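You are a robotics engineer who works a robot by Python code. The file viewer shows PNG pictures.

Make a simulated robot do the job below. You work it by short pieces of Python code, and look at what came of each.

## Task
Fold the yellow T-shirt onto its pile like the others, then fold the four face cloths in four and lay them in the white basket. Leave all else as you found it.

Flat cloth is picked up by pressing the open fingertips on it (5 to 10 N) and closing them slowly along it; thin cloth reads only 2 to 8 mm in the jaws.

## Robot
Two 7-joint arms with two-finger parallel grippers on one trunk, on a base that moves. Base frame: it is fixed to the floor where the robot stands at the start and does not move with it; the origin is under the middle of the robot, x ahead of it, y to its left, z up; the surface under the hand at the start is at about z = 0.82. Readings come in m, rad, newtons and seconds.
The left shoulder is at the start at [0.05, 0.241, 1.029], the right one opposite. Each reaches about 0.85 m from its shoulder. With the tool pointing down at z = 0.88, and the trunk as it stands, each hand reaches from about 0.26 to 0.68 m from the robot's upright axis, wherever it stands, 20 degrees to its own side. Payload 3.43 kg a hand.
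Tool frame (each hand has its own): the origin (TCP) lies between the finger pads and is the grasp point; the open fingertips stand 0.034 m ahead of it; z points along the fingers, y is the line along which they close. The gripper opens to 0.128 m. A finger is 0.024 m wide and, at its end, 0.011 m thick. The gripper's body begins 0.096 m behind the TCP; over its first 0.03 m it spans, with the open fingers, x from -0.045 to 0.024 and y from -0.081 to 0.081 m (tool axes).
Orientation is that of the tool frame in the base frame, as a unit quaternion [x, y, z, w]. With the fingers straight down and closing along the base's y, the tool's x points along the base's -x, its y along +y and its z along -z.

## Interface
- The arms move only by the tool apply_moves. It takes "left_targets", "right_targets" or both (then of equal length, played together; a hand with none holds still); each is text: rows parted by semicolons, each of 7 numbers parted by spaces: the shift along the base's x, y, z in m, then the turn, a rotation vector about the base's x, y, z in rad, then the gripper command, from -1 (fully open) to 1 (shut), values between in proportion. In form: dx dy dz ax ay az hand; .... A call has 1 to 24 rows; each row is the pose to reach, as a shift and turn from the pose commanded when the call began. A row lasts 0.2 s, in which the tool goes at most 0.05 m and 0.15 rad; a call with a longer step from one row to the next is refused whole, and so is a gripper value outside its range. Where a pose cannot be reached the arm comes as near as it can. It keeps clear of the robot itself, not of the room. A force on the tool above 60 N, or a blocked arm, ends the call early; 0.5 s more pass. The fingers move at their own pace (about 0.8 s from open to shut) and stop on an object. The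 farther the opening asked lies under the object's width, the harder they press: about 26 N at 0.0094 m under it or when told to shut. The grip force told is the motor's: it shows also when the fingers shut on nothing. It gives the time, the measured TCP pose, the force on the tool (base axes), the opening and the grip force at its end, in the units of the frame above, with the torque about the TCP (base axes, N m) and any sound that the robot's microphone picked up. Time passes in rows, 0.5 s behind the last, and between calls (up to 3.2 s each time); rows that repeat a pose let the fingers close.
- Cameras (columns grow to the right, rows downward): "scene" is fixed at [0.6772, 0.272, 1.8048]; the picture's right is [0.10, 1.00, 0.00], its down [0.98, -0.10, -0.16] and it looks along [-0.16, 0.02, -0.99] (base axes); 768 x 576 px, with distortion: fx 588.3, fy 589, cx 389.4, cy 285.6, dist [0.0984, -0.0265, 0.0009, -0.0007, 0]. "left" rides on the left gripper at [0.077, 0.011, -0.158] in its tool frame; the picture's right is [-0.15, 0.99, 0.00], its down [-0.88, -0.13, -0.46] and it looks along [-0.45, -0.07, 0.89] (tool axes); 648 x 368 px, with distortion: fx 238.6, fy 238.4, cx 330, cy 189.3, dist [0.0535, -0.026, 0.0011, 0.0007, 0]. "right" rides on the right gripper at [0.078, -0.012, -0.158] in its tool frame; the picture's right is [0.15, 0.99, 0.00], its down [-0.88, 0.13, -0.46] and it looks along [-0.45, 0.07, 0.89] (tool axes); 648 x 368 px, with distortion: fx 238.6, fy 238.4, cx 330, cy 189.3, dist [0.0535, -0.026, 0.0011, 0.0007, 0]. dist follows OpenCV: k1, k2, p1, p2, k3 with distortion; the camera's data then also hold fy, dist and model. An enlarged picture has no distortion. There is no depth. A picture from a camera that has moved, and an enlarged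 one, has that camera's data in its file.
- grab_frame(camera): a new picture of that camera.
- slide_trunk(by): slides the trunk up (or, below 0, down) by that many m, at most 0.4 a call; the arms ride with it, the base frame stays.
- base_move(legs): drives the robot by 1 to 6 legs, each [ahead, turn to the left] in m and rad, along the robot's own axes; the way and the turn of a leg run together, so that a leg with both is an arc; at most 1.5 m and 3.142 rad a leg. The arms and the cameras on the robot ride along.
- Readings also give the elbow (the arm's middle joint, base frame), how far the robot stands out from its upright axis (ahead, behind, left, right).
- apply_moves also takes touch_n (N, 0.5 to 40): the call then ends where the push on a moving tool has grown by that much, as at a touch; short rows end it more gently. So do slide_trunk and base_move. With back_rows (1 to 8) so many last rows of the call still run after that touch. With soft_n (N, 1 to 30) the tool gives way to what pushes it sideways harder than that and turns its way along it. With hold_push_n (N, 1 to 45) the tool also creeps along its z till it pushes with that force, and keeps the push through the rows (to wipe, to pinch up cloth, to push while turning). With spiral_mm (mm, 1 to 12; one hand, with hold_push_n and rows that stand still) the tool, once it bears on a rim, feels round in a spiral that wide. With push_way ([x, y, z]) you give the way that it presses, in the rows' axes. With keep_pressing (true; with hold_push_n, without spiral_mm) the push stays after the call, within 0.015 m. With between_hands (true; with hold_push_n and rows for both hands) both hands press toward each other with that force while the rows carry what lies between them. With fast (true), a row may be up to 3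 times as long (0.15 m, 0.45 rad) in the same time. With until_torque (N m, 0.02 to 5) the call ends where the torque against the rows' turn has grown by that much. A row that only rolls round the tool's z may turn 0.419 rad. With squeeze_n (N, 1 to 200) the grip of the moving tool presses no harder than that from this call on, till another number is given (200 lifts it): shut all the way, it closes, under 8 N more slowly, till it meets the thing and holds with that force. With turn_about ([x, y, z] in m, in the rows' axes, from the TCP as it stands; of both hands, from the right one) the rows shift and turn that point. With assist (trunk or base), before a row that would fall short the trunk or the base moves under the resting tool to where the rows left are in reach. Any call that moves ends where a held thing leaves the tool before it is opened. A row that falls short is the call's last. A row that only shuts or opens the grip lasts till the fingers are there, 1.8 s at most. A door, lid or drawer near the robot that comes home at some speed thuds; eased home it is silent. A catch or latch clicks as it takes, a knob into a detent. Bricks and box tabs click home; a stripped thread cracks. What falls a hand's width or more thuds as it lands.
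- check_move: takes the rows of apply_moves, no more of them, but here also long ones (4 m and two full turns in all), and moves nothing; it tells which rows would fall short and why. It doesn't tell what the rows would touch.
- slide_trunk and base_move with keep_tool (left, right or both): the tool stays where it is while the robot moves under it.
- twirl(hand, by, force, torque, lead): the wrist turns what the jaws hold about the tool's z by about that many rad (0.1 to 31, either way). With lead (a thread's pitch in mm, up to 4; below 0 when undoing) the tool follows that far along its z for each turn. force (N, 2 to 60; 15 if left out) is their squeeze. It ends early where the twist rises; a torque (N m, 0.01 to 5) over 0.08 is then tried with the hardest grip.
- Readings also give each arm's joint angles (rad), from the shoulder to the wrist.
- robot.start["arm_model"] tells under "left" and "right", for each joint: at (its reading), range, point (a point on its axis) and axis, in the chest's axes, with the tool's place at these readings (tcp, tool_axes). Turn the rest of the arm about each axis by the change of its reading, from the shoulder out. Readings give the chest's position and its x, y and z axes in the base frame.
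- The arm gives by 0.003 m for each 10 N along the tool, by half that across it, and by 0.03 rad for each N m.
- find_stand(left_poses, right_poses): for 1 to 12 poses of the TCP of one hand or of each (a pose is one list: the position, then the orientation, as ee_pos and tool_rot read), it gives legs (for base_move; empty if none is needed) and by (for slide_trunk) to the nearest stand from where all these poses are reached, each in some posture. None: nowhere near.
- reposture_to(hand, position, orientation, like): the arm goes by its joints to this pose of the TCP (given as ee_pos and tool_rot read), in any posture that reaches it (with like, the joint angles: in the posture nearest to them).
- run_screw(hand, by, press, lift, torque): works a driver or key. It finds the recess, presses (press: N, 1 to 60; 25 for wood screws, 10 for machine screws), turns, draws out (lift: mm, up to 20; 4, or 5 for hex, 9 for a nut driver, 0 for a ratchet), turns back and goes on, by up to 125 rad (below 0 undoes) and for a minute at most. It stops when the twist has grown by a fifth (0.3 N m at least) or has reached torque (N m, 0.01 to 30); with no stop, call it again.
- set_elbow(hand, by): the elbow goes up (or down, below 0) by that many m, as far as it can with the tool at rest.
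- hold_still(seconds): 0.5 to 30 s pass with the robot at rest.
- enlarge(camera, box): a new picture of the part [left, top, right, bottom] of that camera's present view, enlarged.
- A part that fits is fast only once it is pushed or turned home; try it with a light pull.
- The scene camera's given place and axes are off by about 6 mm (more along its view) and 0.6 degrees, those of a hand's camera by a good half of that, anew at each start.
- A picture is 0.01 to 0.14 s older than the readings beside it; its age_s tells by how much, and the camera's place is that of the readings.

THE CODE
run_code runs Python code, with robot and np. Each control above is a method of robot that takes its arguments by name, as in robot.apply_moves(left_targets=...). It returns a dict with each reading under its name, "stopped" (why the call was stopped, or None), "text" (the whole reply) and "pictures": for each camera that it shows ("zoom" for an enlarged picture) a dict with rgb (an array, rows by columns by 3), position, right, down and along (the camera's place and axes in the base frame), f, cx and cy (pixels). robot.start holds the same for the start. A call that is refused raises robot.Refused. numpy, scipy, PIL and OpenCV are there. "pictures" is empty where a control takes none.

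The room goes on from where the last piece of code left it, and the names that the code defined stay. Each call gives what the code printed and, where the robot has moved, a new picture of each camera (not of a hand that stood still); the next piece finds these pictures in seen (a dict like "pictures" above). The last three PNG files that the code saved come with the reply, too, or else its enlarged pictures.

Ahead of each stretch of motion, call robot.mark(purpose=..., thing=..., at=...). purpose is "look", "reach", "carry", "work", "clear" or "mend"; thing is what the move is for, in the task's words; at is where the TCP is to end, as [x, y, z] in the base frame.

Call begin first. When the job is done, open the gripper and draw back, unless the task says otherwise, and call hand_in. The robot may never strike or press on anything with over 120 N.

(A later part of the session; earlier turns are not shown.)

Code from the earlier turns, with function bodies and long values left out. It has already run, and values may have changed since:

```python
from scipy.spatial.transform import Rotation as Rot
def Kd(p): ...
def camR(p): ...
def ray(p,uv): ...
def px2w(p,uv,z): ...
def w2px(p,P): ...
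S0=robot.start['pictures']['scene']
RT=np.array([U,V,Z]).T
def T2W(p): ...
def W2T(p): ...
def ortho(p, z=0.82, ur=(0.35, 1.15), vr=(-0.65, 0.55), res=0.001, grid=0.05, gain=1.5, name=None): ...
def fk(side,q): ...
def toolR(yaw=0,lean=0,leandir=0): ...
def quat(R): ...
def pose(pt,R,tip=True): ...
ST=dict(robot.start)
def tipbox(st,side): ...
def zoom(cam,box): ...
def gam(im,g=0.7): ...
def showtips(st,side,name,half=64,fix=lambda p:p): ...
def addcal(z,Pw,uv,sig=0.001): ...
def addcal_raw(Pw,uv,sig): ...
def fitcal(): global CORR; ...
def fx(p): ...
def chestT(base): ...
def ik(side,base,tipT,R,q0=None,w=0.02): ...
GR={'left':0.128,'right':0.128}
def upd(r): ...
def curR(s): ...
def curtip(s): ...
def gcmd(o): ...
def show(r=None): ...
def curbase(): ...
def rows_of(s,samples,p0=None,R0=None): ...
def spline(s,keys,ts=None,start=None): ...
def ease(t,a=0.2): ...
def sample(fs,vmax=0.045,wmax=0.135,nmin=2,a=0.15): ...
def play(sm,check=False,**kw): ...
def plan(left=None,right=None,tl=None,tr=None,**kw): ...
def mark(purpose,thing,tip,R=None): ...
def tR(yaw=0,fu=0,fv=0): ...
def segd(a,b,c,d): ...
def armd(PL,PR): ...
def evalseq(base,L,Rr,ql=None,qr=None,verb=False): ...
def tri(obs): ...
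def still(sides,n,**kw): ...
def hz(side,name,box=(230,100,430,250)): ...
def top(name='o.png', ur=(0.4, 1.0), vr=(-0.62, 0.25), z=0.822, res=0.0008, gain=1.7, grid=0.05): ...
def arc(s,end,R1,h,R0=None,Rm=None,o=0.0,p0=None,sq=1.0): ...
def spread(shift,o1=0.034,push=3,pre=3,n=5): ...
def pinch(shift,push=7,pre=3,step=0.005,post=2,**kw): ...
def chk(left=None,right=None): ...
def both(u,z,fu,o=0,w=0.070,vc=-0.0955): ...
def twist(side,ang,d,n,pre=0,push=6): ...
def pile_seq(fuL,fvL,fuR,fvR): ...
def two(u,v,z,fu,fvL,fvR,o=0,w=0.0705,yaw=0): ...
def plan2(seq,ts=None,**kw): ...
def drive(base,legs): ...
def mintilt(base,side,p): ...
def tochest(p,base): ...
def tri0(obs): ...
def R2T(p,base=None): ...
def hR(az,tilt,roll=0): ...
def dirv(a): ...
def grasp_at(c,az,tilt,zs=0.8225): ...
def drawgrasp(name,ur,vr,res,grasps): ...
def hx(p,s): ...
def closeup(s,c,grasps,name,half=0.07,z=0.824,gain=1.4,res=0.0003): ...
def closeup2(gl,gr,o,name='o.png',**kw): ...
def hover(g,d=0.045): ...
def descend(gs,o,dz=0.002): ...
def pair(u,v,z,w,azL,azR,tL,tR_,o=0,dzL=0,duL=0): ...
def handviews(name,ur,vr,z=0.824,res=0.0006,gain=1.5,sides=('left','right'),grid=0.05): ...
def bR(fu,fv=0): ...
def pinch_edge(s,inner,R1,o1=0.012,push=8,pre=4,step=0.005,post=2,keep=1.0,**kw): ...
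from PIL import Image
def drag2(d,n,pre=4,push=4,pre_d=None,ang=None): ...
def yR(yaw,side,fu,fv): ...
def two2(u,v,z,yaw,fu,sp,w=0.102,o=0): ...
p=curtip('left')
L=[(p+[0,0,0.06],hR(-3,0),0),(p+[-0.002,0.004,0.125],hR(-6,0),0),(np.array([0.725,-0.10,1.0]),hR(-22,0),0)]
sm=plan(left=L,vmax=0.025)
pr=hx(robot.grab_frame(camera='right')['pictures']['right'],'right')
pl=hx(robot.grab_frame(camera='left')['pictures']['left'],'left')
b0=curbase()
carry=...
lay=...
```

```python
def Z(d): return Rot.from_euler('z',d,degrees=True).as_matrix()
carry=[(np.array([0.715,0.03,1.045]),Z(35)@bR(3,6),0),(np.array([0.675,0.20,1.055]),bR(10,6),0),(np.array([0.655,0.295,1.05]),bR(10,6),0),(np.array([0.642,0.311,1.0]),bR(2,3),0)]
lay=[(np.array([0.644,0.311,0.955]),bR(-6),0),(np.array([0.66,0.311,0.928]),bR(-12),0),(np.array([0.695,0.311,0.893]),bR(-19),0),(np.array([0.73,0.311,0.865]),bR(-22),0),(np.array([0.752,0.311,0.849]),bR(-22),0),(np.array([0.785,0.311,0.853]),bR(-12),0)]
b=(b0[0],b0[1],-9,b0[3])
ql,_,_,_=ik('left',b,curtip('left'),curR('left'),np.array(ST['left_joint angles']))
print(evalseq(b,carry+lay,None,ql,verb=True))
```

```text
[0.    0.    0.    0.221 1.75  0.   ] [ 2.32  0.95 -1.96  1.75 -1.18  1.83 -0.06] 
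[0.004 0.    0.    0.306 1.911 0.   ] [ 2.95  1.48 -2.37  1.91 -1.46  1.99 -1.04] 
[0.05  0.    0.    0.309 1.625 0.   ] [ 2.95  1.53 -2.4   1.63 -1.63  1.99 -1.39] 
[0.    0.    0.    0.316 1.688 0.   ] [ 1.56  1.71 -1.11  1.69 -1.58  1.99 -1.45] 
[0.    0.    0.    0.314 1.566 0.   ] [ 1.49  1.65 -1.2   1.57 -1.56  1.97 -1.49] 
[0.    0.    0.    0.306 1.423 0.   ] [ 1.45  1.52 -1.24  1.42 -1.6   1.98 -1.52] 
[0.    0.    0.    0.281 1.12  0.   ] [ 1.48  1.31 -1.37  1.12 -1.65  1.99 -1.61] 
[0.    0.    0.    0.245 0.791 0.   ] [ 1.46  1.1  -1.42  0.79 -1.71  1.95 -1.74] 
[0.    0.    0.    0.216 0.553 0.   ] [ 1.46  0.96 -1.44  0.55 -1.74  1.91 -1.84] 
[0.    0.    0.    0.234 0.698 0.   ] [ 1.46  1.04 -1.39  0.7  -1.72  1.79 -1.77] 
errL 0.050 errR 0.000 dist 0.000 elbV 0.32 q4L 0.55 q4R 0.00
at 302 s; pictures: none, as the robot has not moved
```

```python
am=robot.start['arm_model']['left']
try: print([j['range'] for j in am['joints']])
except Exception as e: print(am.keys() if hasattr(am,'keys') else am)
print('heading +14:'); print(evalseq(b0,carry+lay[:3],None,np.array(ST['left_joint angles']),verb=True))
for dz in (0.06,0.12):
    b=(b0[0],b0[1],-9,b0[3]+dz)
    ql,_,_,_=ik('left',b,curtip('left'),curR('left'),np.array(ST['left_joint angles']))
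    print(dz,evalseq(b,carry+lay,None,ql,verb=True))
```

```text
dict_keys(['at', 'range', 'point', 'axis', 'slides', 'tcp', 'tool_axes'])
heading +14:
[0.    0.    0.    0.168 1.297 0.   ] [ 2.12  0.35 -1.84  1.3  -1.14  1.73 -0.31] 
[0.    0.    0.    0.285 1.597 0.   ] [ 2.19  0.89 -1.83  1.6  -1.35  1.68 -1.14] 
[0.    0.    0.    0.306 1.485 0.   ] [ 2.19  1.04 -1.86  1.49 -1.42  1.7  -1.4 ] 
[0.    0.    0.    0.306 1.379 0.   ] [ 2.1   1.02 -1.9   1.38 -1.38  1.71 -1.48] 
[0.    0.    0.    0.295 1.206 0.   ] [ 1.97  0.92 -1.93  1.21 -1.33  1.73 -1.56] 
[0.    0.    0.    0.271 0.979 0.   ] [ 1.87  0.76 -1.95  0.98 -1.31  1.76 -1.64] 
[0.001 0.    0.    0.177 0.201 0.   ] [ 1.64  0.34 -1.97  0.2  -1.32  1.87 -1.99] 
errL 0.001 errR 0.000 dist 0.000 elbV 0.31 q4L 0.20 q4R 0.00
[0.    0.    0.    0.229 1.849 0.   ] [ 2.25  0.99 -2.04  1.85 -1.25  1.7  -0.03] 
[0.    0.    0.    0.312 2.025 0.   ] [ 2.36  1.62 -1.89  2.02 -1.58  1.92 -1.03] 
[0.    0.    0.    0.314 1.87  0.   ] [ 2.35  1.78 -1.79  1.87 -1.72  1.99 -1.38] 
[0.    0.    0.    0.314 1.758 0.   ] [ 2.28  1.79 -1.89  1.76 -1.71  1.94 -1.46] 
[0.    0.    0.    0.314 1.608 0.   ] [ 2.2   1.7  -2.02  1.61 -1.63  1.86 -1.49] 
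[0.    0.    0.    0.308 1.444 0.   ] [ 2.1   1.54 -2.11  1.44 -1.54  1.77 -1.51] 
[0.    0.    0.    0.277 1.111 0.   ] [ 1.86  1.27 -2.14  1.11 -1.38  1.68 -1.62] 
[0.    0.    0.    0.234 0.743 0.   ] [ 1.65  1.04 -2.11  0.74 -1.26  1.66 -1.77] 
[0.    0.    0.    0.199 0.446 0.   ] [ 1.51  0.88 -2.08  0.45 -1.2   1.67 -1.89] 
[0.    0.    0.    0.223 0.645 0.   ] [ 1.6   0.99 -2.05  0.64 -1.24  1.52 -1.8 ] 
0.06 errL 0.000 errR 0.000 dist 0.000 elbV 0.31 q4L 0.45 q4R 0.00
[0.    0.    0.    0.232 1.91  0.   ] [ 2.17  1.01 -2.12  1.91 -1.34  1.56  0.  ] 
[0.    0.    0.    0.314 2.093 0.   ] [ 2.24  1.69 -1.94  2.09 -1.68  1.77 -1.03] 
[0.    0.    0.    0.313 1.932 0.   ] [ 2.23  1.87 -1.85  1.93 -1.77  1.81 -1.38] 
[0.    0.    0.    0.314 1.79  0.   ] [ 2.17  1.84 -1.96  1.79 -1.74  1.76 -1.46] 
[0.    0.    0.    0.315 1.61  0.   ] [ 2.1   1.71 -2.11  1.61 -1.63  1.66 -1.49] 
[0.    0.    0.    0.306 1.426 0.   ] [ 1.98  1.52 -2.19  1.43 -1.51  1.58 -1.52] 
[0.    0.    0.    0.269 1.055 0.   ] [ 1.72  1.22 -2.19  1.06 -1.3   1.51 -1.65] 
[0.    0.    0.    0.218 0.614 0.   ] [ 1.48  0.96 -2.13  0.61 -1.16  1.55 -1.83] 
[0.003 0.    0.    0.161 0.142 0.   ] [ 1.3   0.73 -2.06  0.14 -1.09  1.61 -2.03] 
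[0.    0.    0.    0.204 0.487 0.   ] [ 1.43  0.9  -2.05  0.49 -1.13  1.42 -1.88] 
0.12 errL 0.003 errR 0.000 dist 0.000 elbV 0.31 q4L 0.14 q4R 0.00
at 302 s; pictures: none, as the robot has not moved
```

```python
def aR(fu,fv=0): return tR(-90,fu,fv)
carry=[(np.array([0.735,0.02,1.045]),tR(200,8,4),0),(np.array([0.762,0.19,1.062]),tR(250,19,7),0),(np.array([0.783,0.292,1.045]),aR(24,6),0),(np.array([0.786,0.305,0.975]),aR(25,3),0)]
lay=[(np.array([0.78,0.305,0.935]),aR(26,2),0),(np.array([0.75,0.305,0.898]),aR(28,2),0),(np.array([0.71,0.305,0.868]),aR(31,2),0),(np.array([0.678,0.305,0.85]),aR(33,2),0),(np.array([0.652,0.305,0.862]),aR(33,2),0)]
print(evalseq(b0,carry+lay,None,np.array(ST['left_joint angles']),verb=True))
sm=plan(left=carry,vmax=0.04)
if play(sm,check=True):
    mark('carry','teal face cloth',carry[-1][0],carry[-1][1])
    r=play(sm); show(r)
    top('c.png',ur=(0.44,1.0),vr=(0.15,0.5),res=0.0007)
```

```text
[0.    0.    0.    0.173 1.417 0.   ] [ 2.24  0.38 -1.98  1.42 -1.09  1.49  1.02] 
[0.    0.    0.    0.244 1.42  0.   ] [ 2.32  0.68 -2.15  1.42 -1.23  1.34  1.59] 
[0.   0.   0.   0.27 1.24 0.  ] [ 2.25  0.8  -2.19  1.24 -1.25  1.22  1.66] 
[0.    0.    0.    0.286 1.275 0.   ] [ 2.13  0.87 -2.2   1.27 -1.25  1.07  1.63] 
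[0.    0.    0.    0.295 1.345 0.   ] [ 2.08  0.92 -2.23  1.34 -1.29  0.97  1.66] 
[0.    0.    0.    0.312 1.527 0.   ] [ 2.09  1.05 -2.28  1.53 -1.42  0.86  1.74] 
[0.    0.    0.    0.326 1.72  0.   ] [ 2.1   1.22 -2.33  1.72 -1.6   0.77  1.83] 
[0.    0.    0.    0.331 1.842 0.   ] [ 2.11  1.37 -2.36  1.84 -1.73  0.74  1.87] 
[0.    0.    0.    0.331 1.925 0.   ] [ 2.16  1.49 -2.33  1.93 -1.76  0.84  1.83] 
errL 0.000 errR 0.000 dist 0.000 elbV 0.33 q4L 1.24 q4R 0.00
check 23 rows: every row is in reach
left tip [0.788  0.3059 0.9763] z [ 0.42  0.05 -0.91] x [-0.01  1.    0.05] F [-0.8, 0.8, -0.4] open 0.0086 grip 25.2 elb [0.37 0.29 1.23] q [ 2.1   0.87 -2.15  1.26 -1.29  1.09  1.64]
right tip [ 0.7388 -0.3121  0.9606] z [ 0.2   0.24 -0.95] x [0.61 0.73 0.31] F [0.4, 0.8, -0.1] open 0.0418 grip 0.0 elb [ 0.6  -0.64  1.11] q [ 1.44  0.99 -1.11  2.07 -1.6   1.63  0.42]
base [ 0.253 -0.224  1.13 ] head 14.2 out [0.663, 0.28, 0.537, 0.559] t 306.8
  | left joints allow a turn about the tool's z of: [4.538, -1.396]
at 307 s; pictures: scene, left, c.png
```

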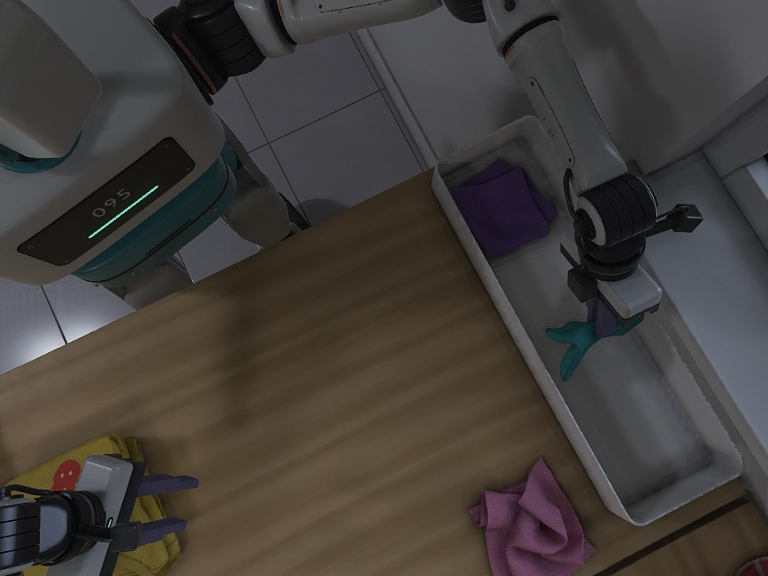

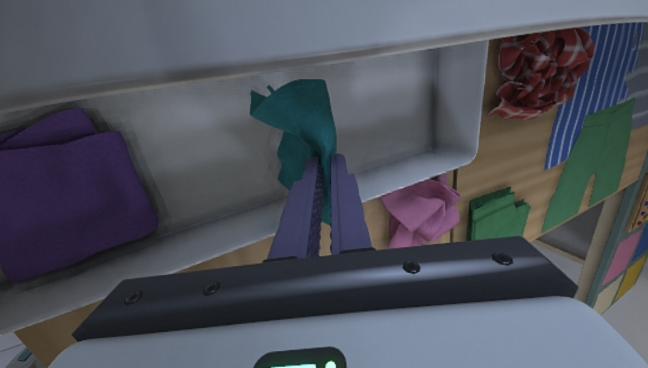

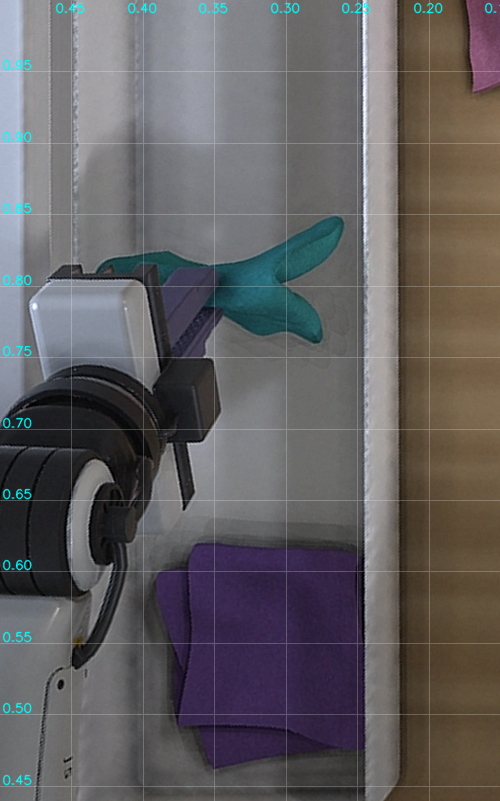

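```python
zl=hz('left','a.png',(220,50,420,240))
z=zoom('scene',[530,290,660,390]); Image.fromarray(gam(z['rgb'],0.7)).save('c.png'); zs=fx(z)
zl2=hz('left','b.png',(270,130,380,250))
```

```text
at 307 s; pictures: a.png, c.png, b.png
```

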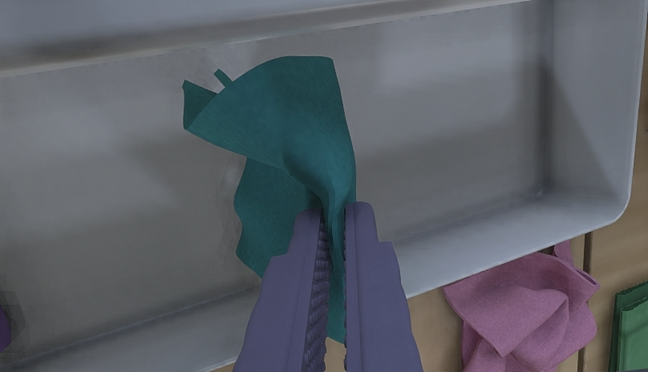

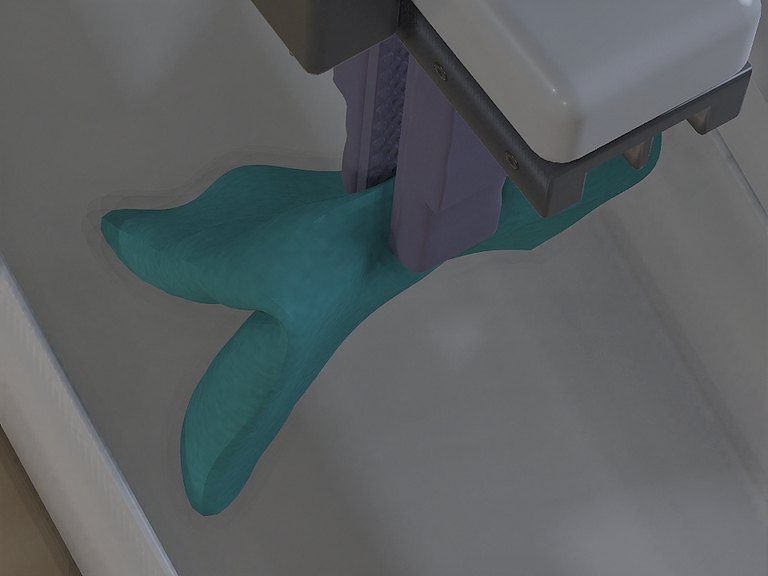

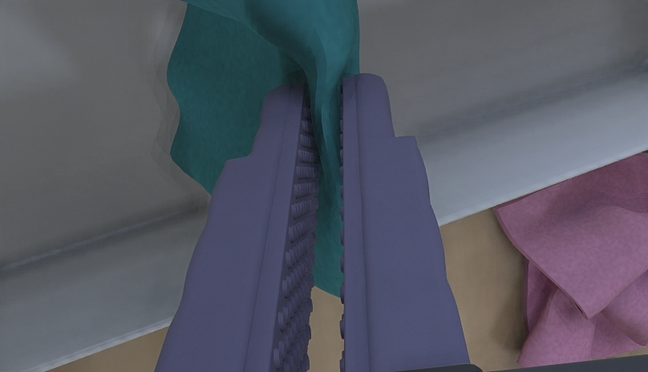

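```python
lay=[(np.array([0.786,0.305,0.938]),aR(22,1),0),(np.array([0.765,0.305,0.914]),aR(22,1),0),(np.array([0.73,0.305,0.888]),aR(25,1),0)]
sm=plan(left=lay,vmax=0.018)
if play(sm,check=True):
    mark('carry','teal face cloth',[0.678,0.305,0.85],aR(33,2))
    r=play(sm); show(r)
    zl=hz('left','a.png',(220,50,440,240))
    z=zoom('scene',[510,260,660,390]); Image.fromarray(gam(z['rgb'],0.7)).save('c.png')
```

```text
check 8 rows: every row is in reach
left tip [0.7286 0.3042 0.8864] z [ 0.42  0.01 -0.91] x [-0.    1.    0.01] F [0.3, 0.0, -0.7] open 0.0086 grip 25.0 elb [0.32 0.32 1.18] q [ 1.99  1.11 -2.15  1.55 -1.46  0.96  1.74]
right tip [ 0.7387 -0.3121  0.9609] z [ 0.2   0.24 -0.95] x [0.61 0.73 0.31] F [0.1, 0.1, -0.5] open 0.0418 grip 0.0 elb [ 0.6  -0.64  1.11] q [ 1.44  0.99 -1.11  2.07 -1.6   1.63  0.42]
base [ 0.253 -0.224  1.13 ] head 14.2 out [0.605, 0.28, 0.577, 0.559] t 309.3
  | left joints allow a turn about the tool's z of: [4.712, -1.222]
at 310 s; pictures: scene, left, a.png, c.png
```

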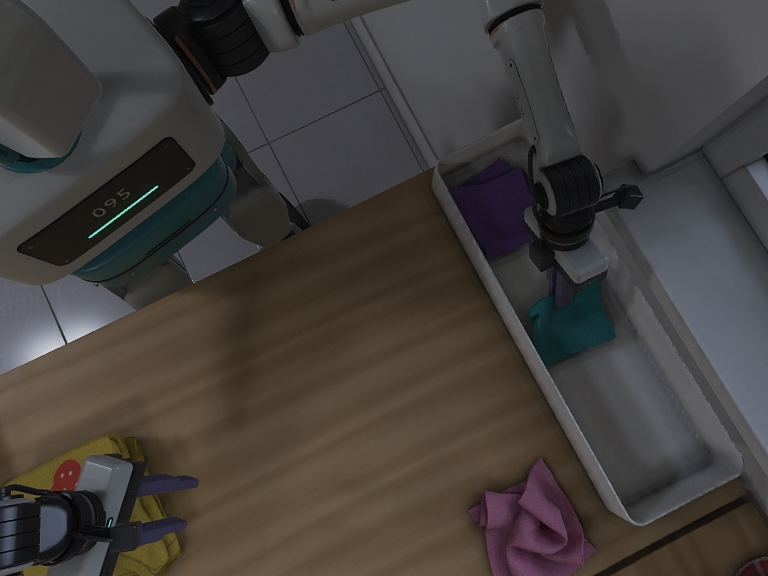

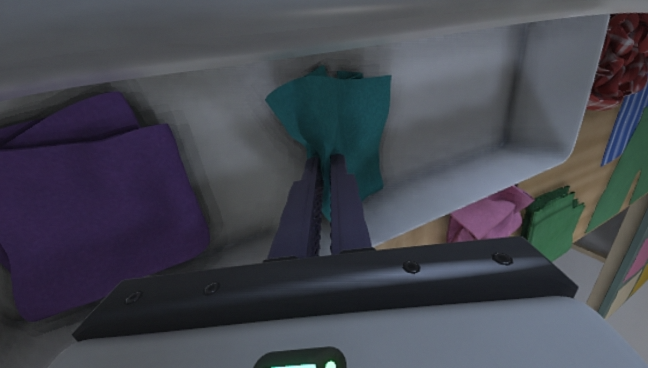

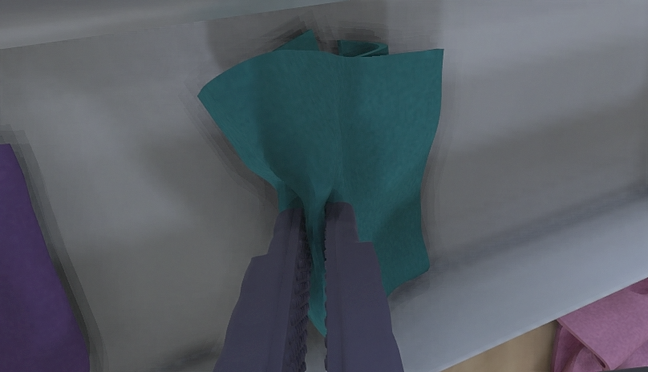

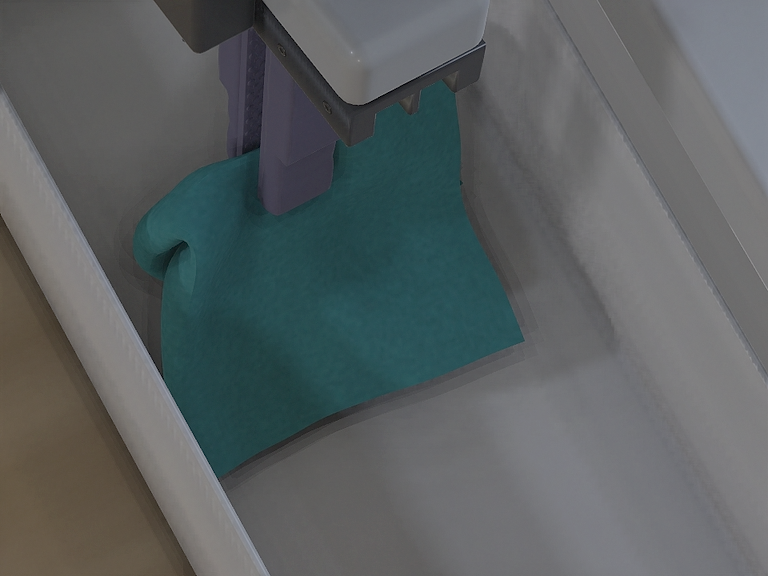

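```python
zl=hz('left','a.png',(285,45,395,105))
Image.fromarray(np.array(Image.fromarray(gam(zl['rgb'],0.55)).resize((1296,744)))).save('a.png')
```

```text
at 310 s; pictures: a.png
```

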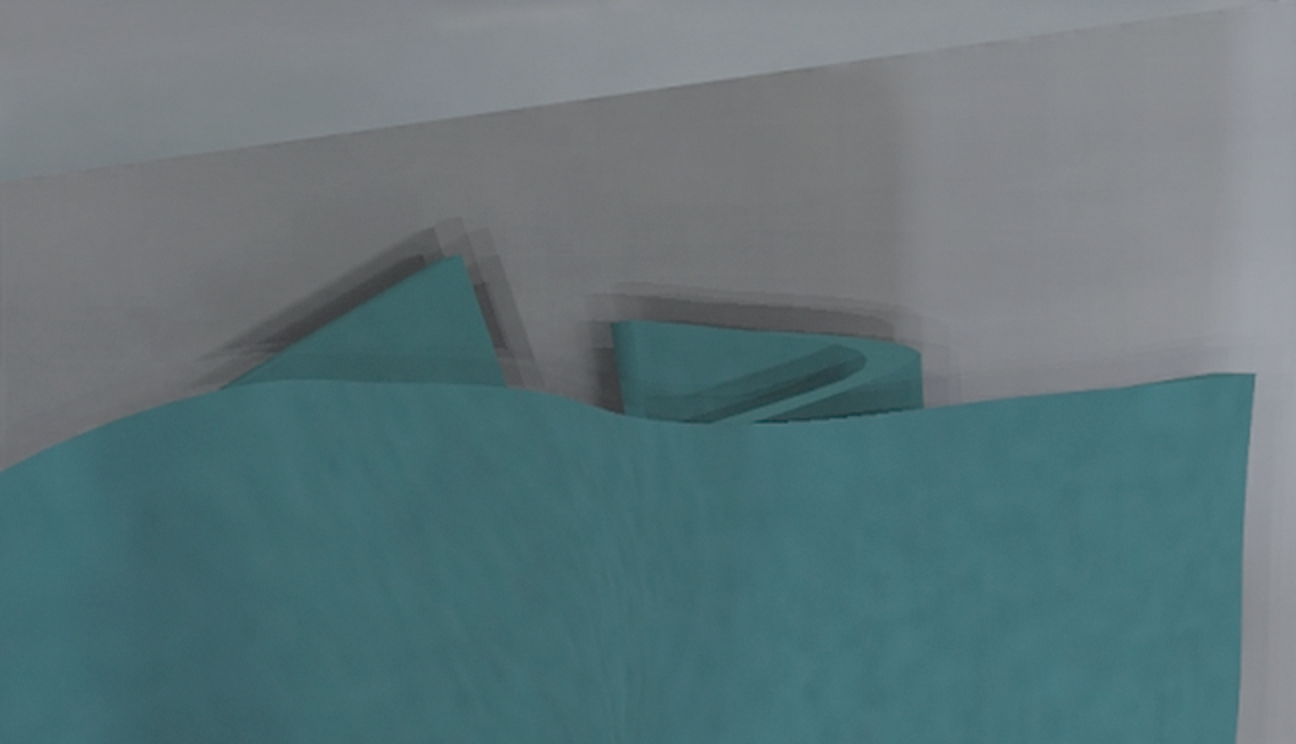

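```python
lay=[(np.array([0.695,0.305,0.886]),aR(29,1),0),(np.array([0.672,0.305,0.876]),aR(32,1),0),(np.array([0.662,0.305,0.854]),aR(34,1),0)]
sm=plan(left=lay,vmax=0.018)
if play(sm,check=True):
    r=play(sm); show(r)
    zl=hz('left','a.png',(220,50,460,240))
    z=zoom('scene',[490,230,650,370]); Image.fromarray(gam(z['rgb'],0.7)).save('c.png')
    zl=hz('left','b.png',(290,55,420,125))
    Image.fromarray(np.array(Image.fromarray(gam(zl['rgb'],0.55)).resize((1296,744)))).save('b.png')
```

```text
check 6 rows: every row is in reach
left tip [0.6612 0.3032 0.854 ] z [ 0.56  0.02 -0.83] x [-0.    1.    0.02] F [-0.3, 0.3, -0.1] open 0.0085 grip 25.4 elb [0.22 0.33 1.14] q [ 1.99  1.47 -2.18  1.9  -1.76  0.8   1.83]
right tip [ 0.7387 -0.3121  0.9606] z [ 0.2   0.24 -0.95] x [0.61 0.73 0.31] F [-0.4, -0.2, -0.5] open 0.0418 grip 0.0 elb [ 0.6  -0.64  1.11] q [ 1.44  0.99 -1.11  2.07 -1.6   1.63  0.42]
base [ 0.253 -0.224  1.13 ] head 14.2 out [0.538, 0.28, 0.608, 0.559] t 311.1
  | left joints allow a turn about the tool's z of: [4.712, -1.047]
at 311 s; pictures: scene, left, a.png, c.png, b.png
```

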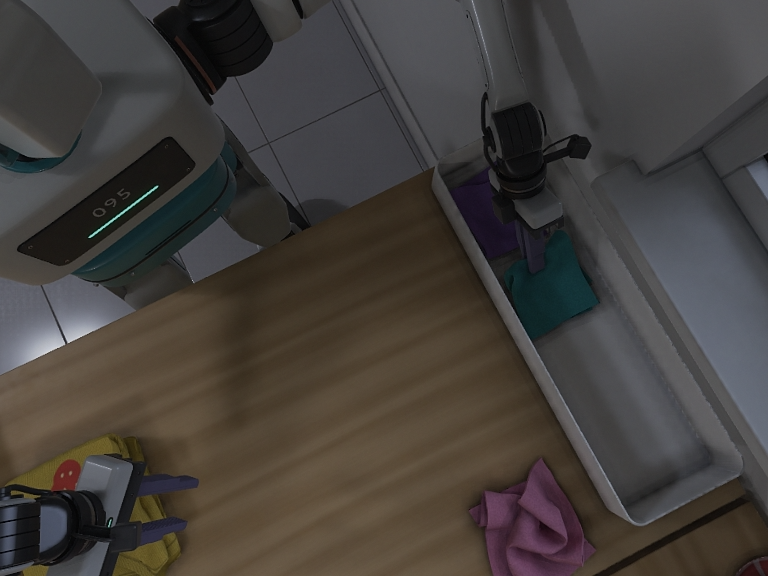

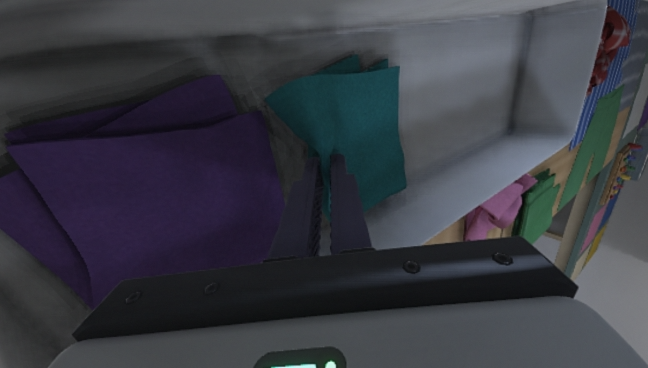

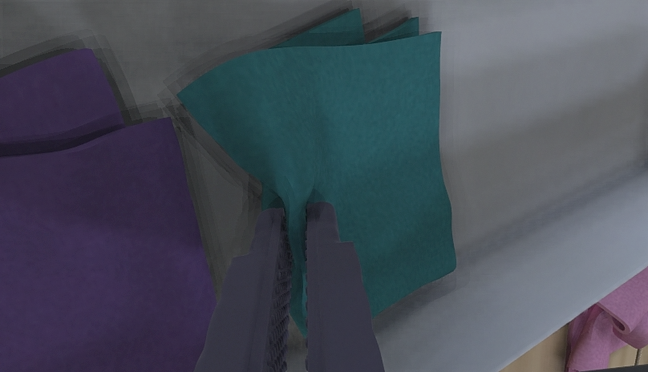

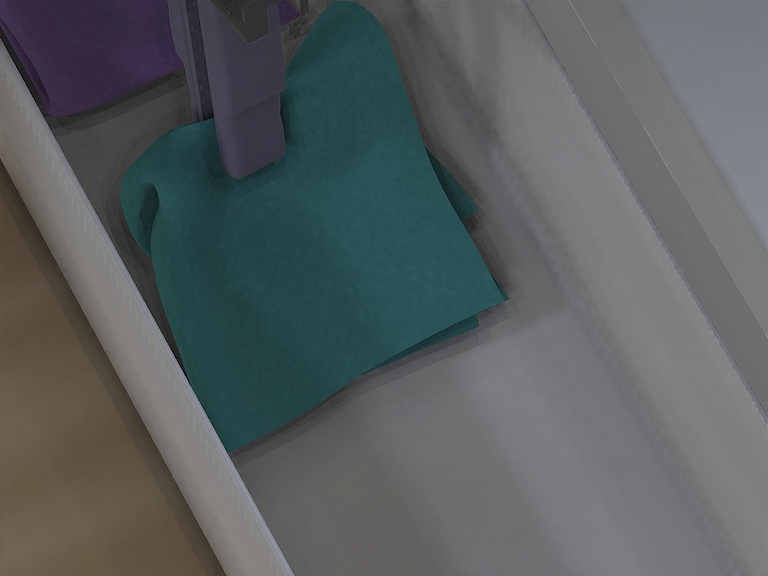

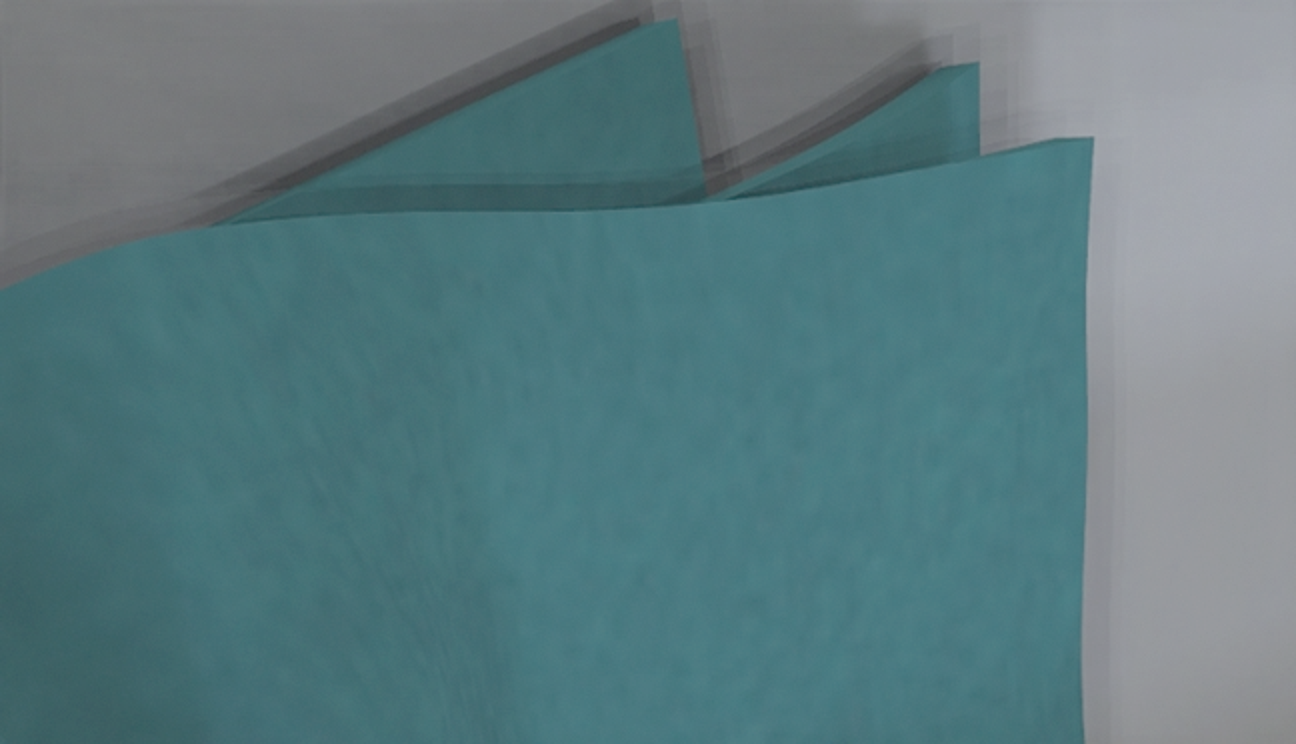

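```python
p=curtip('left'); R=curR('left')
L=[(p+[0,0,0.002],R,0.028),(p+[-0.018,0,0.010],R,0.028),(p+[-0.030,0,0.045],aR(30,2),0.028),(np.array([0.68,0.28,0.975]),tR(262,27,5),0.028),(np.array([0.84,0.12,0.965]),hR(32,27),0.0)]
ts=[0.13,0.23,0.33,0.55,1]
sm=plan(left=L,tl=ts,a=0.08)
print(evalseq(curbase(),sm['left'],None,np.array(ST['left_joint angles'])))
if play(sm,check=True):
    mark('clear','teal face cloth',L[-1][0],L[-1][1])
    r=play(sm); show(r)
    top('c.png',ur=(0.44,0.84),vr=(0.18,0.46),res=0.0004,z=0.835)
    handviews('a.png',(0.88,1.14),(-0.04,0.24),res=0.0004,sides=('left',),grid=0.02)
    top('b.png',ur=(0.88,1.14),vr=(-0.04,0.24),res=0.0004,grid=0.02)
```

```text
errL 0.000 errR 0.000 dist 0.000 elbV 0.33 q4L 1.36 q4R 0.00
check 17 rows: every row is in reach
left tip [0.839  0.1188 0.9648] z [ 0.39  0.24 -0.89] x [0.76 0.47 0.45] F [0.1, 0.4, 0.5] open 0.0001 grip 19.9 elb [0.48 0.2  1.23] q [ 1.98  0.45 -1.97  1.36 -1.62  1.26  1.23]
right tip [ 0.7385 -0.3119  0.9608] z [ 0.2   0.24 -0.95] x [0.61 0.73 0.31] F [-0.6, 0.4, 0.1] open 0.0418 grip 0.1 elb [ 0.6  -0.64  1.11] q [ 1.45  0.99 -1.11  2.07 -1.6   1.63  0.42]
base [ 0.252 -0.224  1.128] head 14.2 out [0.665, 0.28, 0.432, 0.559] t 315.6
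  | left joints allow a turn about the tool's z of: [4.189, -1.745]
at 316 s; pictures: scene, left, c.png, a.png, b.png
```

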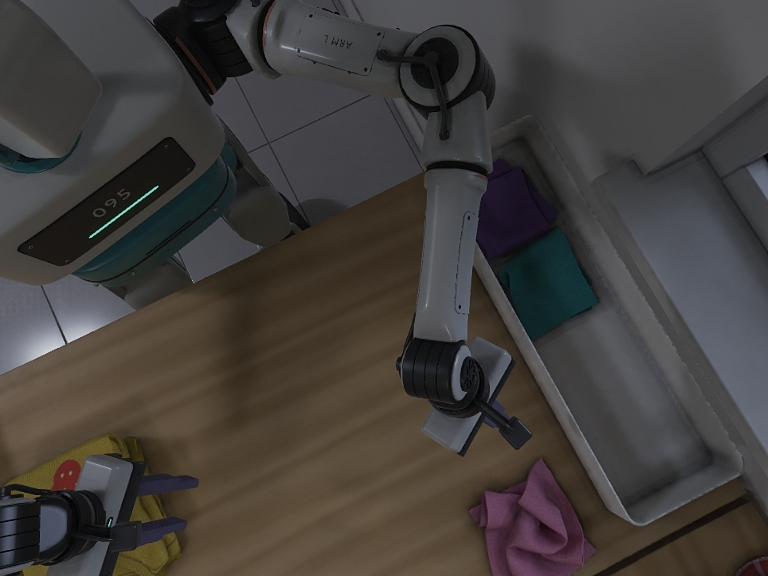

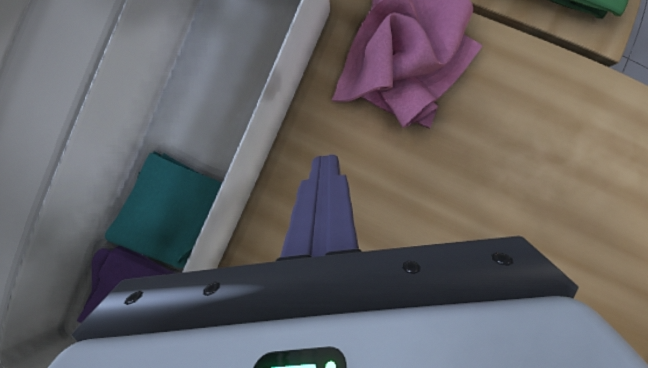

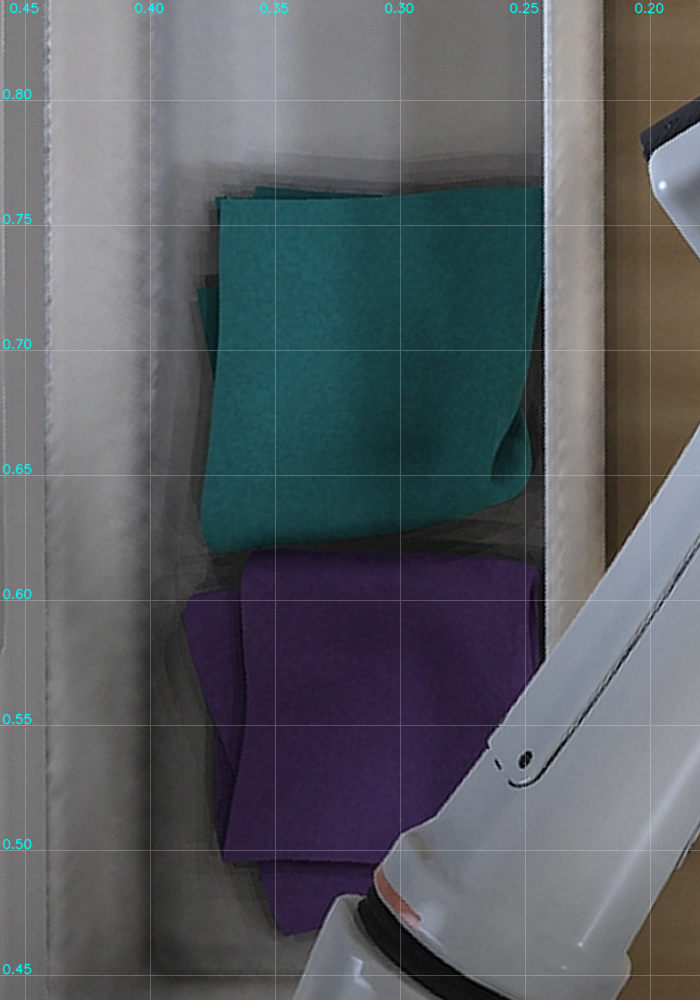

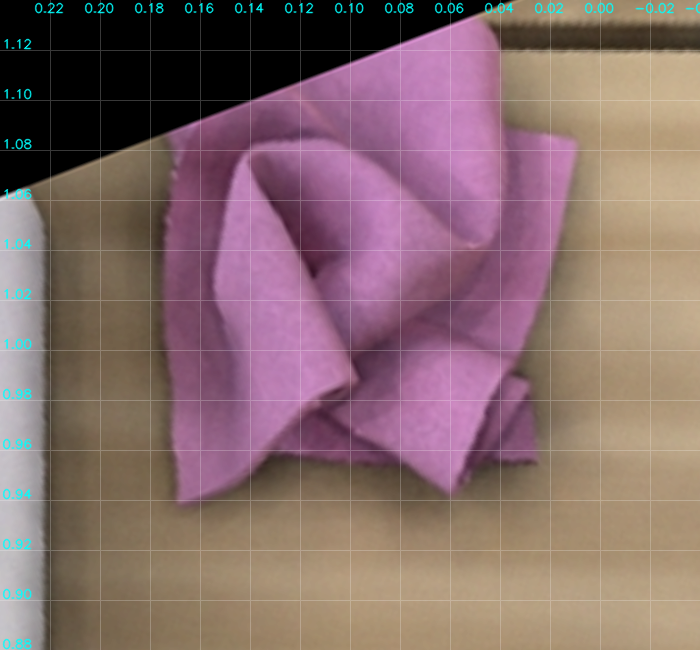

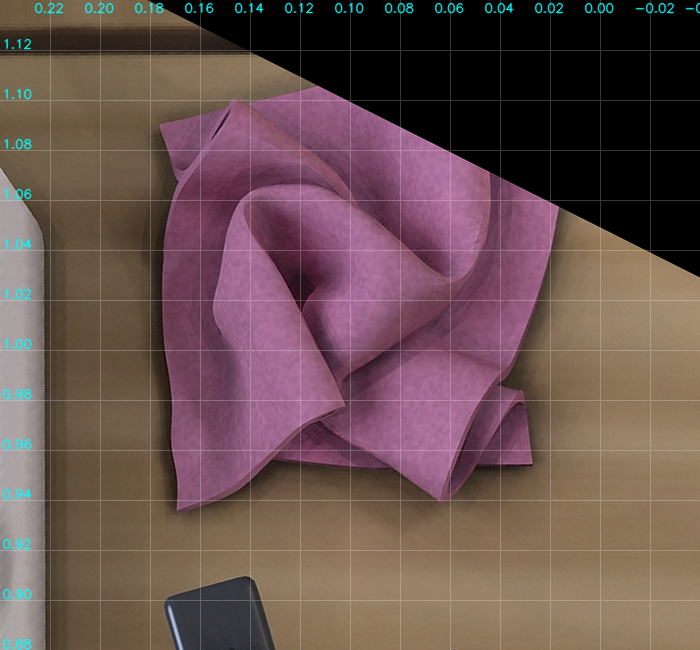

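```python
from scipy.spatial import cKDTree
def handpts(side,tip,R,o=0):
    def box(x,y,z,n=(5,9,3)): return np.array(np.meshgrid(np.linspace(*x,n[0]),np.linspace(*y,n[1]),np.linspace(*z,n[2]))).reshape(3,-1).T
    cy=0.011 if side=='left' else -0.012
    P=np.vstack([box((-.012,.012),(-o/2-.012,o/2+.012),(0,-.04),(3,3,4)),box((-.015,.015),(-o/2-.025,o/2+.025),(-.05,-.13),(3,4,5)),box((-.045,.024),(-.081,.081),(-.13,-.16),(6,13,3)),box((-.04,.035),(-.078,.078),(-.16,-.195),(6,13,3)),box((-.045,.045),(-.045,.045),(-.2,-.32),(5,5,7)),box((.055,.097),(cy-.02,cy+.02),(-.175,-.215),(4,4,4))])
    return np.array(tip)+P@(RT.T@R).T
def rimd(P):
    d=np.stack([np.maximum(0.208-P[:,1],0),np.maximum(P[:,2]-0.927,0)],1); return np.linalg.norm(d,axis=1).min()
def handd(A,B): return cKDTree(A).query(B)[0].min()
def press_at(c,R,zs=0.8235):
    # tip centre such that the lowest point(s) of the shut fingertips sit at c
    M=RT.T@R; k=np.array([0.011*np.clip(M[2,0]/0.15,-1,1),0.010*np.clip(M[2,1]/0.15,-1,1),0])
    return np.array([c[0],c[1],zs])+M@k
b0=curbase(); qL=np.array(ST['left_joint angles']); qR=np.array(ST['right_joint angles'])
cL=(0.946,0.162); cR=(0.959,0.032)
CL=[];CR=[]
for az in (12,22,32,42):
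  for tilt in (28,32,36,40):
    for roll in (-60,-30,0,30,60):
        R=hR(az,tilt,roll); p=press_at(cL,R); q,e,a,P=ik('left',b0,p,R,qL)
        if e<0.0005 and q[3]>0.45:
            H=handpts('left',p,R); d=rimd(H)
            if d>0.015: CL.append((az,tilt,roll,q[3],d,H))
for az in (30,39,48):
  for tilt in (42,46,50):
    for roll in (-60,-30,0,30,60):
        R=hR(az,tilt,roll); p=press_at(cR,R); q,e,a,P=ik('right',b0,p,R,qR)
        if e<0.0005 and q[3]>0.4: H=handpts('right',p,R); CR.append((az,tilt,roll,q[3],H[40:,2].min(),H))
out=[(handd(a[5],c[5]),a[:5],c[:5]) for a in CL for c in CR]
print(len(CL),len(CR))
for o in sorted(out,key=lambda x:-min(x[0],x[1][4]*1.5))[:14]: print(round(o[0],3),np.round(o[1],3),np.round(o[2],3))
print('no roll:')
for o in sorted([o for o in out if o[1][2]==0 and o[2][2]==0],key=lambda x:-min(x[0],x[1][4]*1.5))[:8]: print(round(o[0],3),np.round(o[1],3),np.round(o[2],3))
```

```text
29 36
0.037 [2.20e+01 3.20e+01 6.00e+01 6.22e-01 2.40e-02] [ 48.     50.    -30.      0.697   0.854]
0.038 [ 3.2e+01  4.0e+01 -6.0e+01  8.5e-01  2.4e-02] [48.    46.     0.     0.599  0.855]
0.045 [ 3.2e+01  4.0e+01 -6.0e+01  8.5e-01  2.4e-02] [48.    50.     0.     0.723  0.853]
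0.045 [ 3.20e+01  3.60e+01 -6.00e+01  7.27e-01  2.40e-02] [48.    46.     0.     0.599  0.855]
0.039 [ 3.20e+01  3.60e+01 -6.00e+01  7.27e-01  2.40e-02] [ 48.     50.    -60.      0.719   0.847]
0.038 [ 3.20e+01  3.60e+01 -6.00e+01  7.27e-01  2.40e-02] [ 48.     50.    -30.      0.697   0.854]
0.052 [ 3.20e+01  3.60e+01 -6.00e+01  7.27e-01  2.40e-02] [48.    50.     0.     0.723  0.853]
0.041 [ 3.20e+01  3.60e+01 -6.00e+01  7.27e-01  2.40e-02] [48.    50.    30.     0.712  0.847]
0.039 [ 3.20e+01  3.60e+01 -6.00e+01  7.27e-01  2.40e-02] [48.    50.    60.     0.694  0.844]
0.036 [ 3.20e+01  4.00e+01 -3.00e+01  8.16e-01  2.50e-02] [48.    50.     0.     0.723  0.853]
0.039 [ 3.20e+01  3.20e+01 -6.00e+01  5.54e-01  2.40e-02] [39.    50.     0.     0.761  0.853]
0.037 [ 3.20e+01  3.20e+01 -6.00e+01  5.54e-01  2.40e-02] [ 48.     46.    -60.      0.59    0.853]
0.037 [ 3.20e+01  3.20e+01 -6.00e+01  5.54e-01  2.40e-02] [ 48.     46.    -30.      0.563   0.856]
0.05 [ 3.20e+01  3.20e+01 -6.00e+01  5.54e-01  2.40e-02] [48.    46.     0.     0.599  0.855]
no roll:
0.024 [4.2e+01 3.6e+01 0.0e+00 5.5e-01 2.5e-02] [48.    50.     0.     0.723  0.853]
0.026 [3.20e+01 3.60e+01 0.00e+00 7.29e-01 1.60e-02] [48.    50.     0.     0.723  0.853]
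0.021 [4.2e+01 3.6e+01 0.0e+00 5.5e-01 2.5e-02] [39.    50.     0.     0.761  0.853]
0.018 [4.2e+01 3.6e+01 0.0e+00 5.5e-01 2.5e-02] [48.    46.     0.     0.599  0.855]
0.017 [3.20e+01 3.60e+01 0.00e+00 7.29e-01 1.60e-02] [48.    46.     0.     0.599  0.855]
0.016 [3.20e+01 3.60e+01 0.00e+00 7.29e-01 1.60e-02] [39.    50.     0.     0.761  0.853]
0.015 [3.2e+01 4.0e+01 0.0e+00 8.5e-01 1.6e-02] [48.    50.     0.     0.723  0.853]
0.014 [4.20e+01 4.00e+01 0.00e+00 6.88e-01 2.50e-02] [48.    50.     0.     0.723  0.853]
at 316 s; pictures: none, as the robot has not moved
```

```python
R=hR(42,45); g=press_at((0.9585,0.0325),R)
Rr=[(np.array([0.85,-0.13,0.925]),hR(45,34),0),(g+[-0.022,-0.022,0.024],R,0),(g+[-0.001,-0.001,0.003],R,0)]
sm=plan(right=Rr,tr=[0.42,0.78,1])
HL=handpts('left',curtip('left'),curR('left'))
print(min(handd(HL,handpts('right',x[0],x[1])) for x in sm['right']), evalseq(b0,None,sm['right'],None,qR))
if play(sm,check=True):
    mark('reach','pink face cloth',g,R)
    r=play(sm); show(r)
    hz('right','a.png',(270,100,400,200)); hz('left','b.png',(380,70,480,150))
```

```text
0.031323007943474854 errL 0.000 errR 0.000 dist 0.000 elbV 0.00 q4L 0.00 q4R 0.63
check 16 rows: every row is in reach
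left tip [0.8391 0.1187 0.9651] z [ 0.39  0.24 -0.89] x [0.75 0.47 0.46] F [0.3, -0.5, -0.2] open 0.0001 grip 18.7 elb [0.48 0.2  1.23] q [ 1.98  0.45 -1.97  1.36 -1.62  1.26  1.23]
right tip [0.9642 0.0362 0.8357] z [ 0.52  0.47 -0.71] x [0.53 0.47 0.7 ] F [0.1, -0.1, 0.2] open 0.0 grip 5.7 elb [ 0.63 -0.32  1.05] q [ 1.3  -0.13 -1.3   0.6  -2.18  0.75  0.3 ]
base [ 0.252 -0.224  1.128] head 14.2 out [0.766, 0.28, 0.433, 0.298] t 319.0
  | right joints allow a turn about the tool's z of: [2.967, -3.316]
at 319 s; pictures: scene, right, a.png, b.png
```

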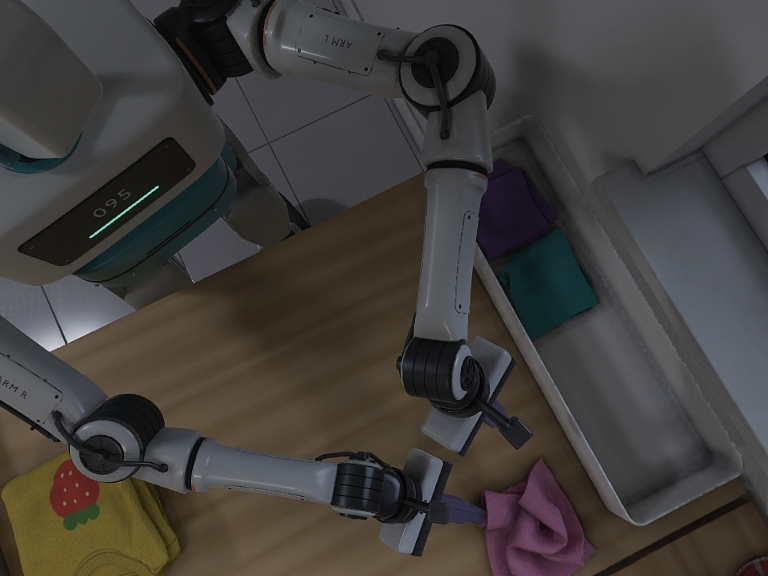

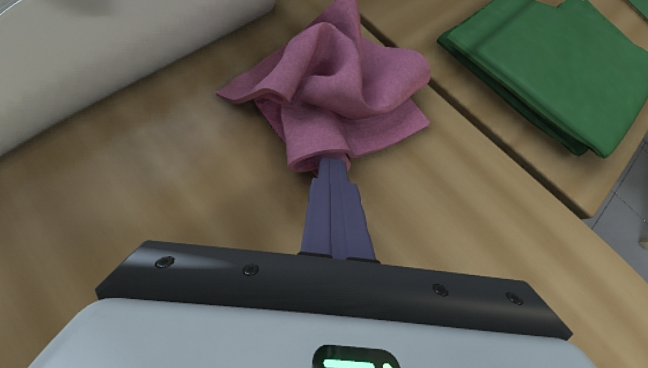

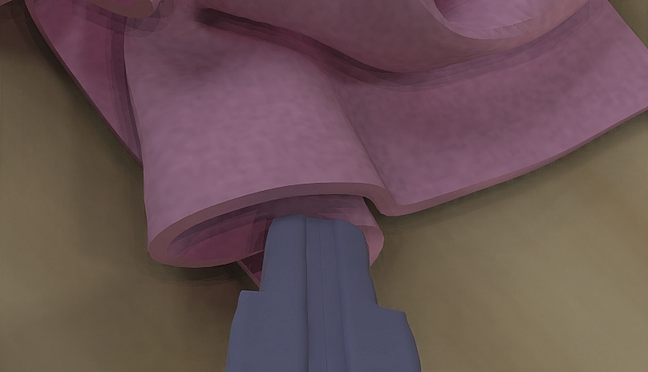

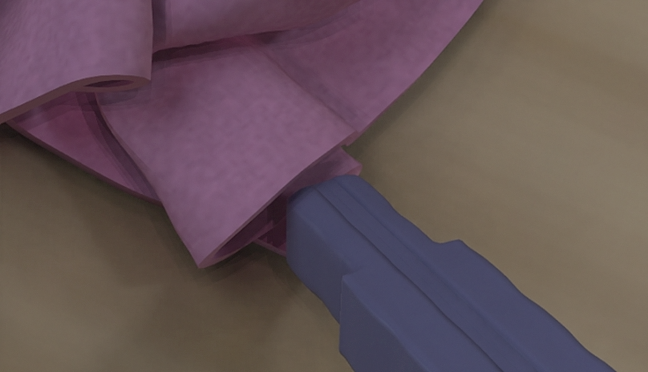

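```python
def contact(s):
    M=RT.T@curR(s); k=np.array([0.011*np.clip(M[2,0]/0.15,-1,1),0.010*np.clip(M[2,1]/0.15,-1,1),0]); return curtip(s)-M@k
def pdrag(paths,pre=4,push=4.5,vmax=0.03,ts=None,dz=-0.002,go=True):
    kw={}
    for s,ks in paths.items():
        z=contact(s)[2]; kw[s]=[(press_at(c,R,z),R,GR[s]) for c,R in ks]
    sm=plan(**kw,tl=ts,tr=ts,vmax=vmax)
    for s in sm:
        sm[s]=[(curtip(s),curR(s),GR[s])]*pre+sm[s]
        if pre: sm[s]=[(x[0]+[0,0,dz],x[1],x[2]) for x in sm[s]]
    print(evalseq(curbase(),sm.get('left'),sm.get('right'),np.array(ST['left_joint angles']),np.array(ST['right_joint angles'])))
    if len(sm)==2: print('hands apart',min(handd(handpts('left',a[0],a[1]),handpts('right',b[0],b[1])) for a,b in zip(sm['left'],sm['right'])))
    if play(sm,check=True) and go:
        return play(sm,hold_push_n=push,push_way=[0,0,-1])
mark('work','pink face cloth',[0.895,-0.075,0.83],hR(45,37))
r=pdrag({'right':[((0.89,-0.08),hR(47,37))]}); show(r)
top('c.png',ur=(0.82,1.1),vr=(-0.14,0.2),res=0.0004,grid=0.02)
handviews('a.png',(0.84,1.12),(-0.14,0.18),res=0.0005,grid=0.02)
```

```text
errL 0.000 errR 0.000 dist 0.000 elbV 0.00 q4L 0.00 q4R 0.61
check 9 rows: every row is in reach
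left tip [0.8387 0.1189 0.9653] z [ 0.39  0.24 -0.89] x [0.75 0.47 0.46] F [0.7, -0.5, -1.1] open 0.0001 grip 19.5 elb [0.47 0.2  1.23] q [ 1.98  0.45 -1.97  1.36 -1.62  1.26  1.23]
right tip [ 0.898  -0.0707  0.828 ] z [ 0.42  0.45 -0.79] x [0.54 0.58 0.61] F [0.2, 1.6, 4.8] open 0.0 grip 5.3 elb [ 0.65 -0.46  1.04] q [ 1.24  0.34 -1.32  1.33 -2.16  1.    0.43]
base [ 0.252 -0.224  1.128] head 14.2 out [0.677, 0.28, 0.433, 0.396] t 321.3
  | right joints allow a turn about the tool's z of: [3.142, -3.665]
at 321 s; pictures: scene, right, c.png, a.png
```

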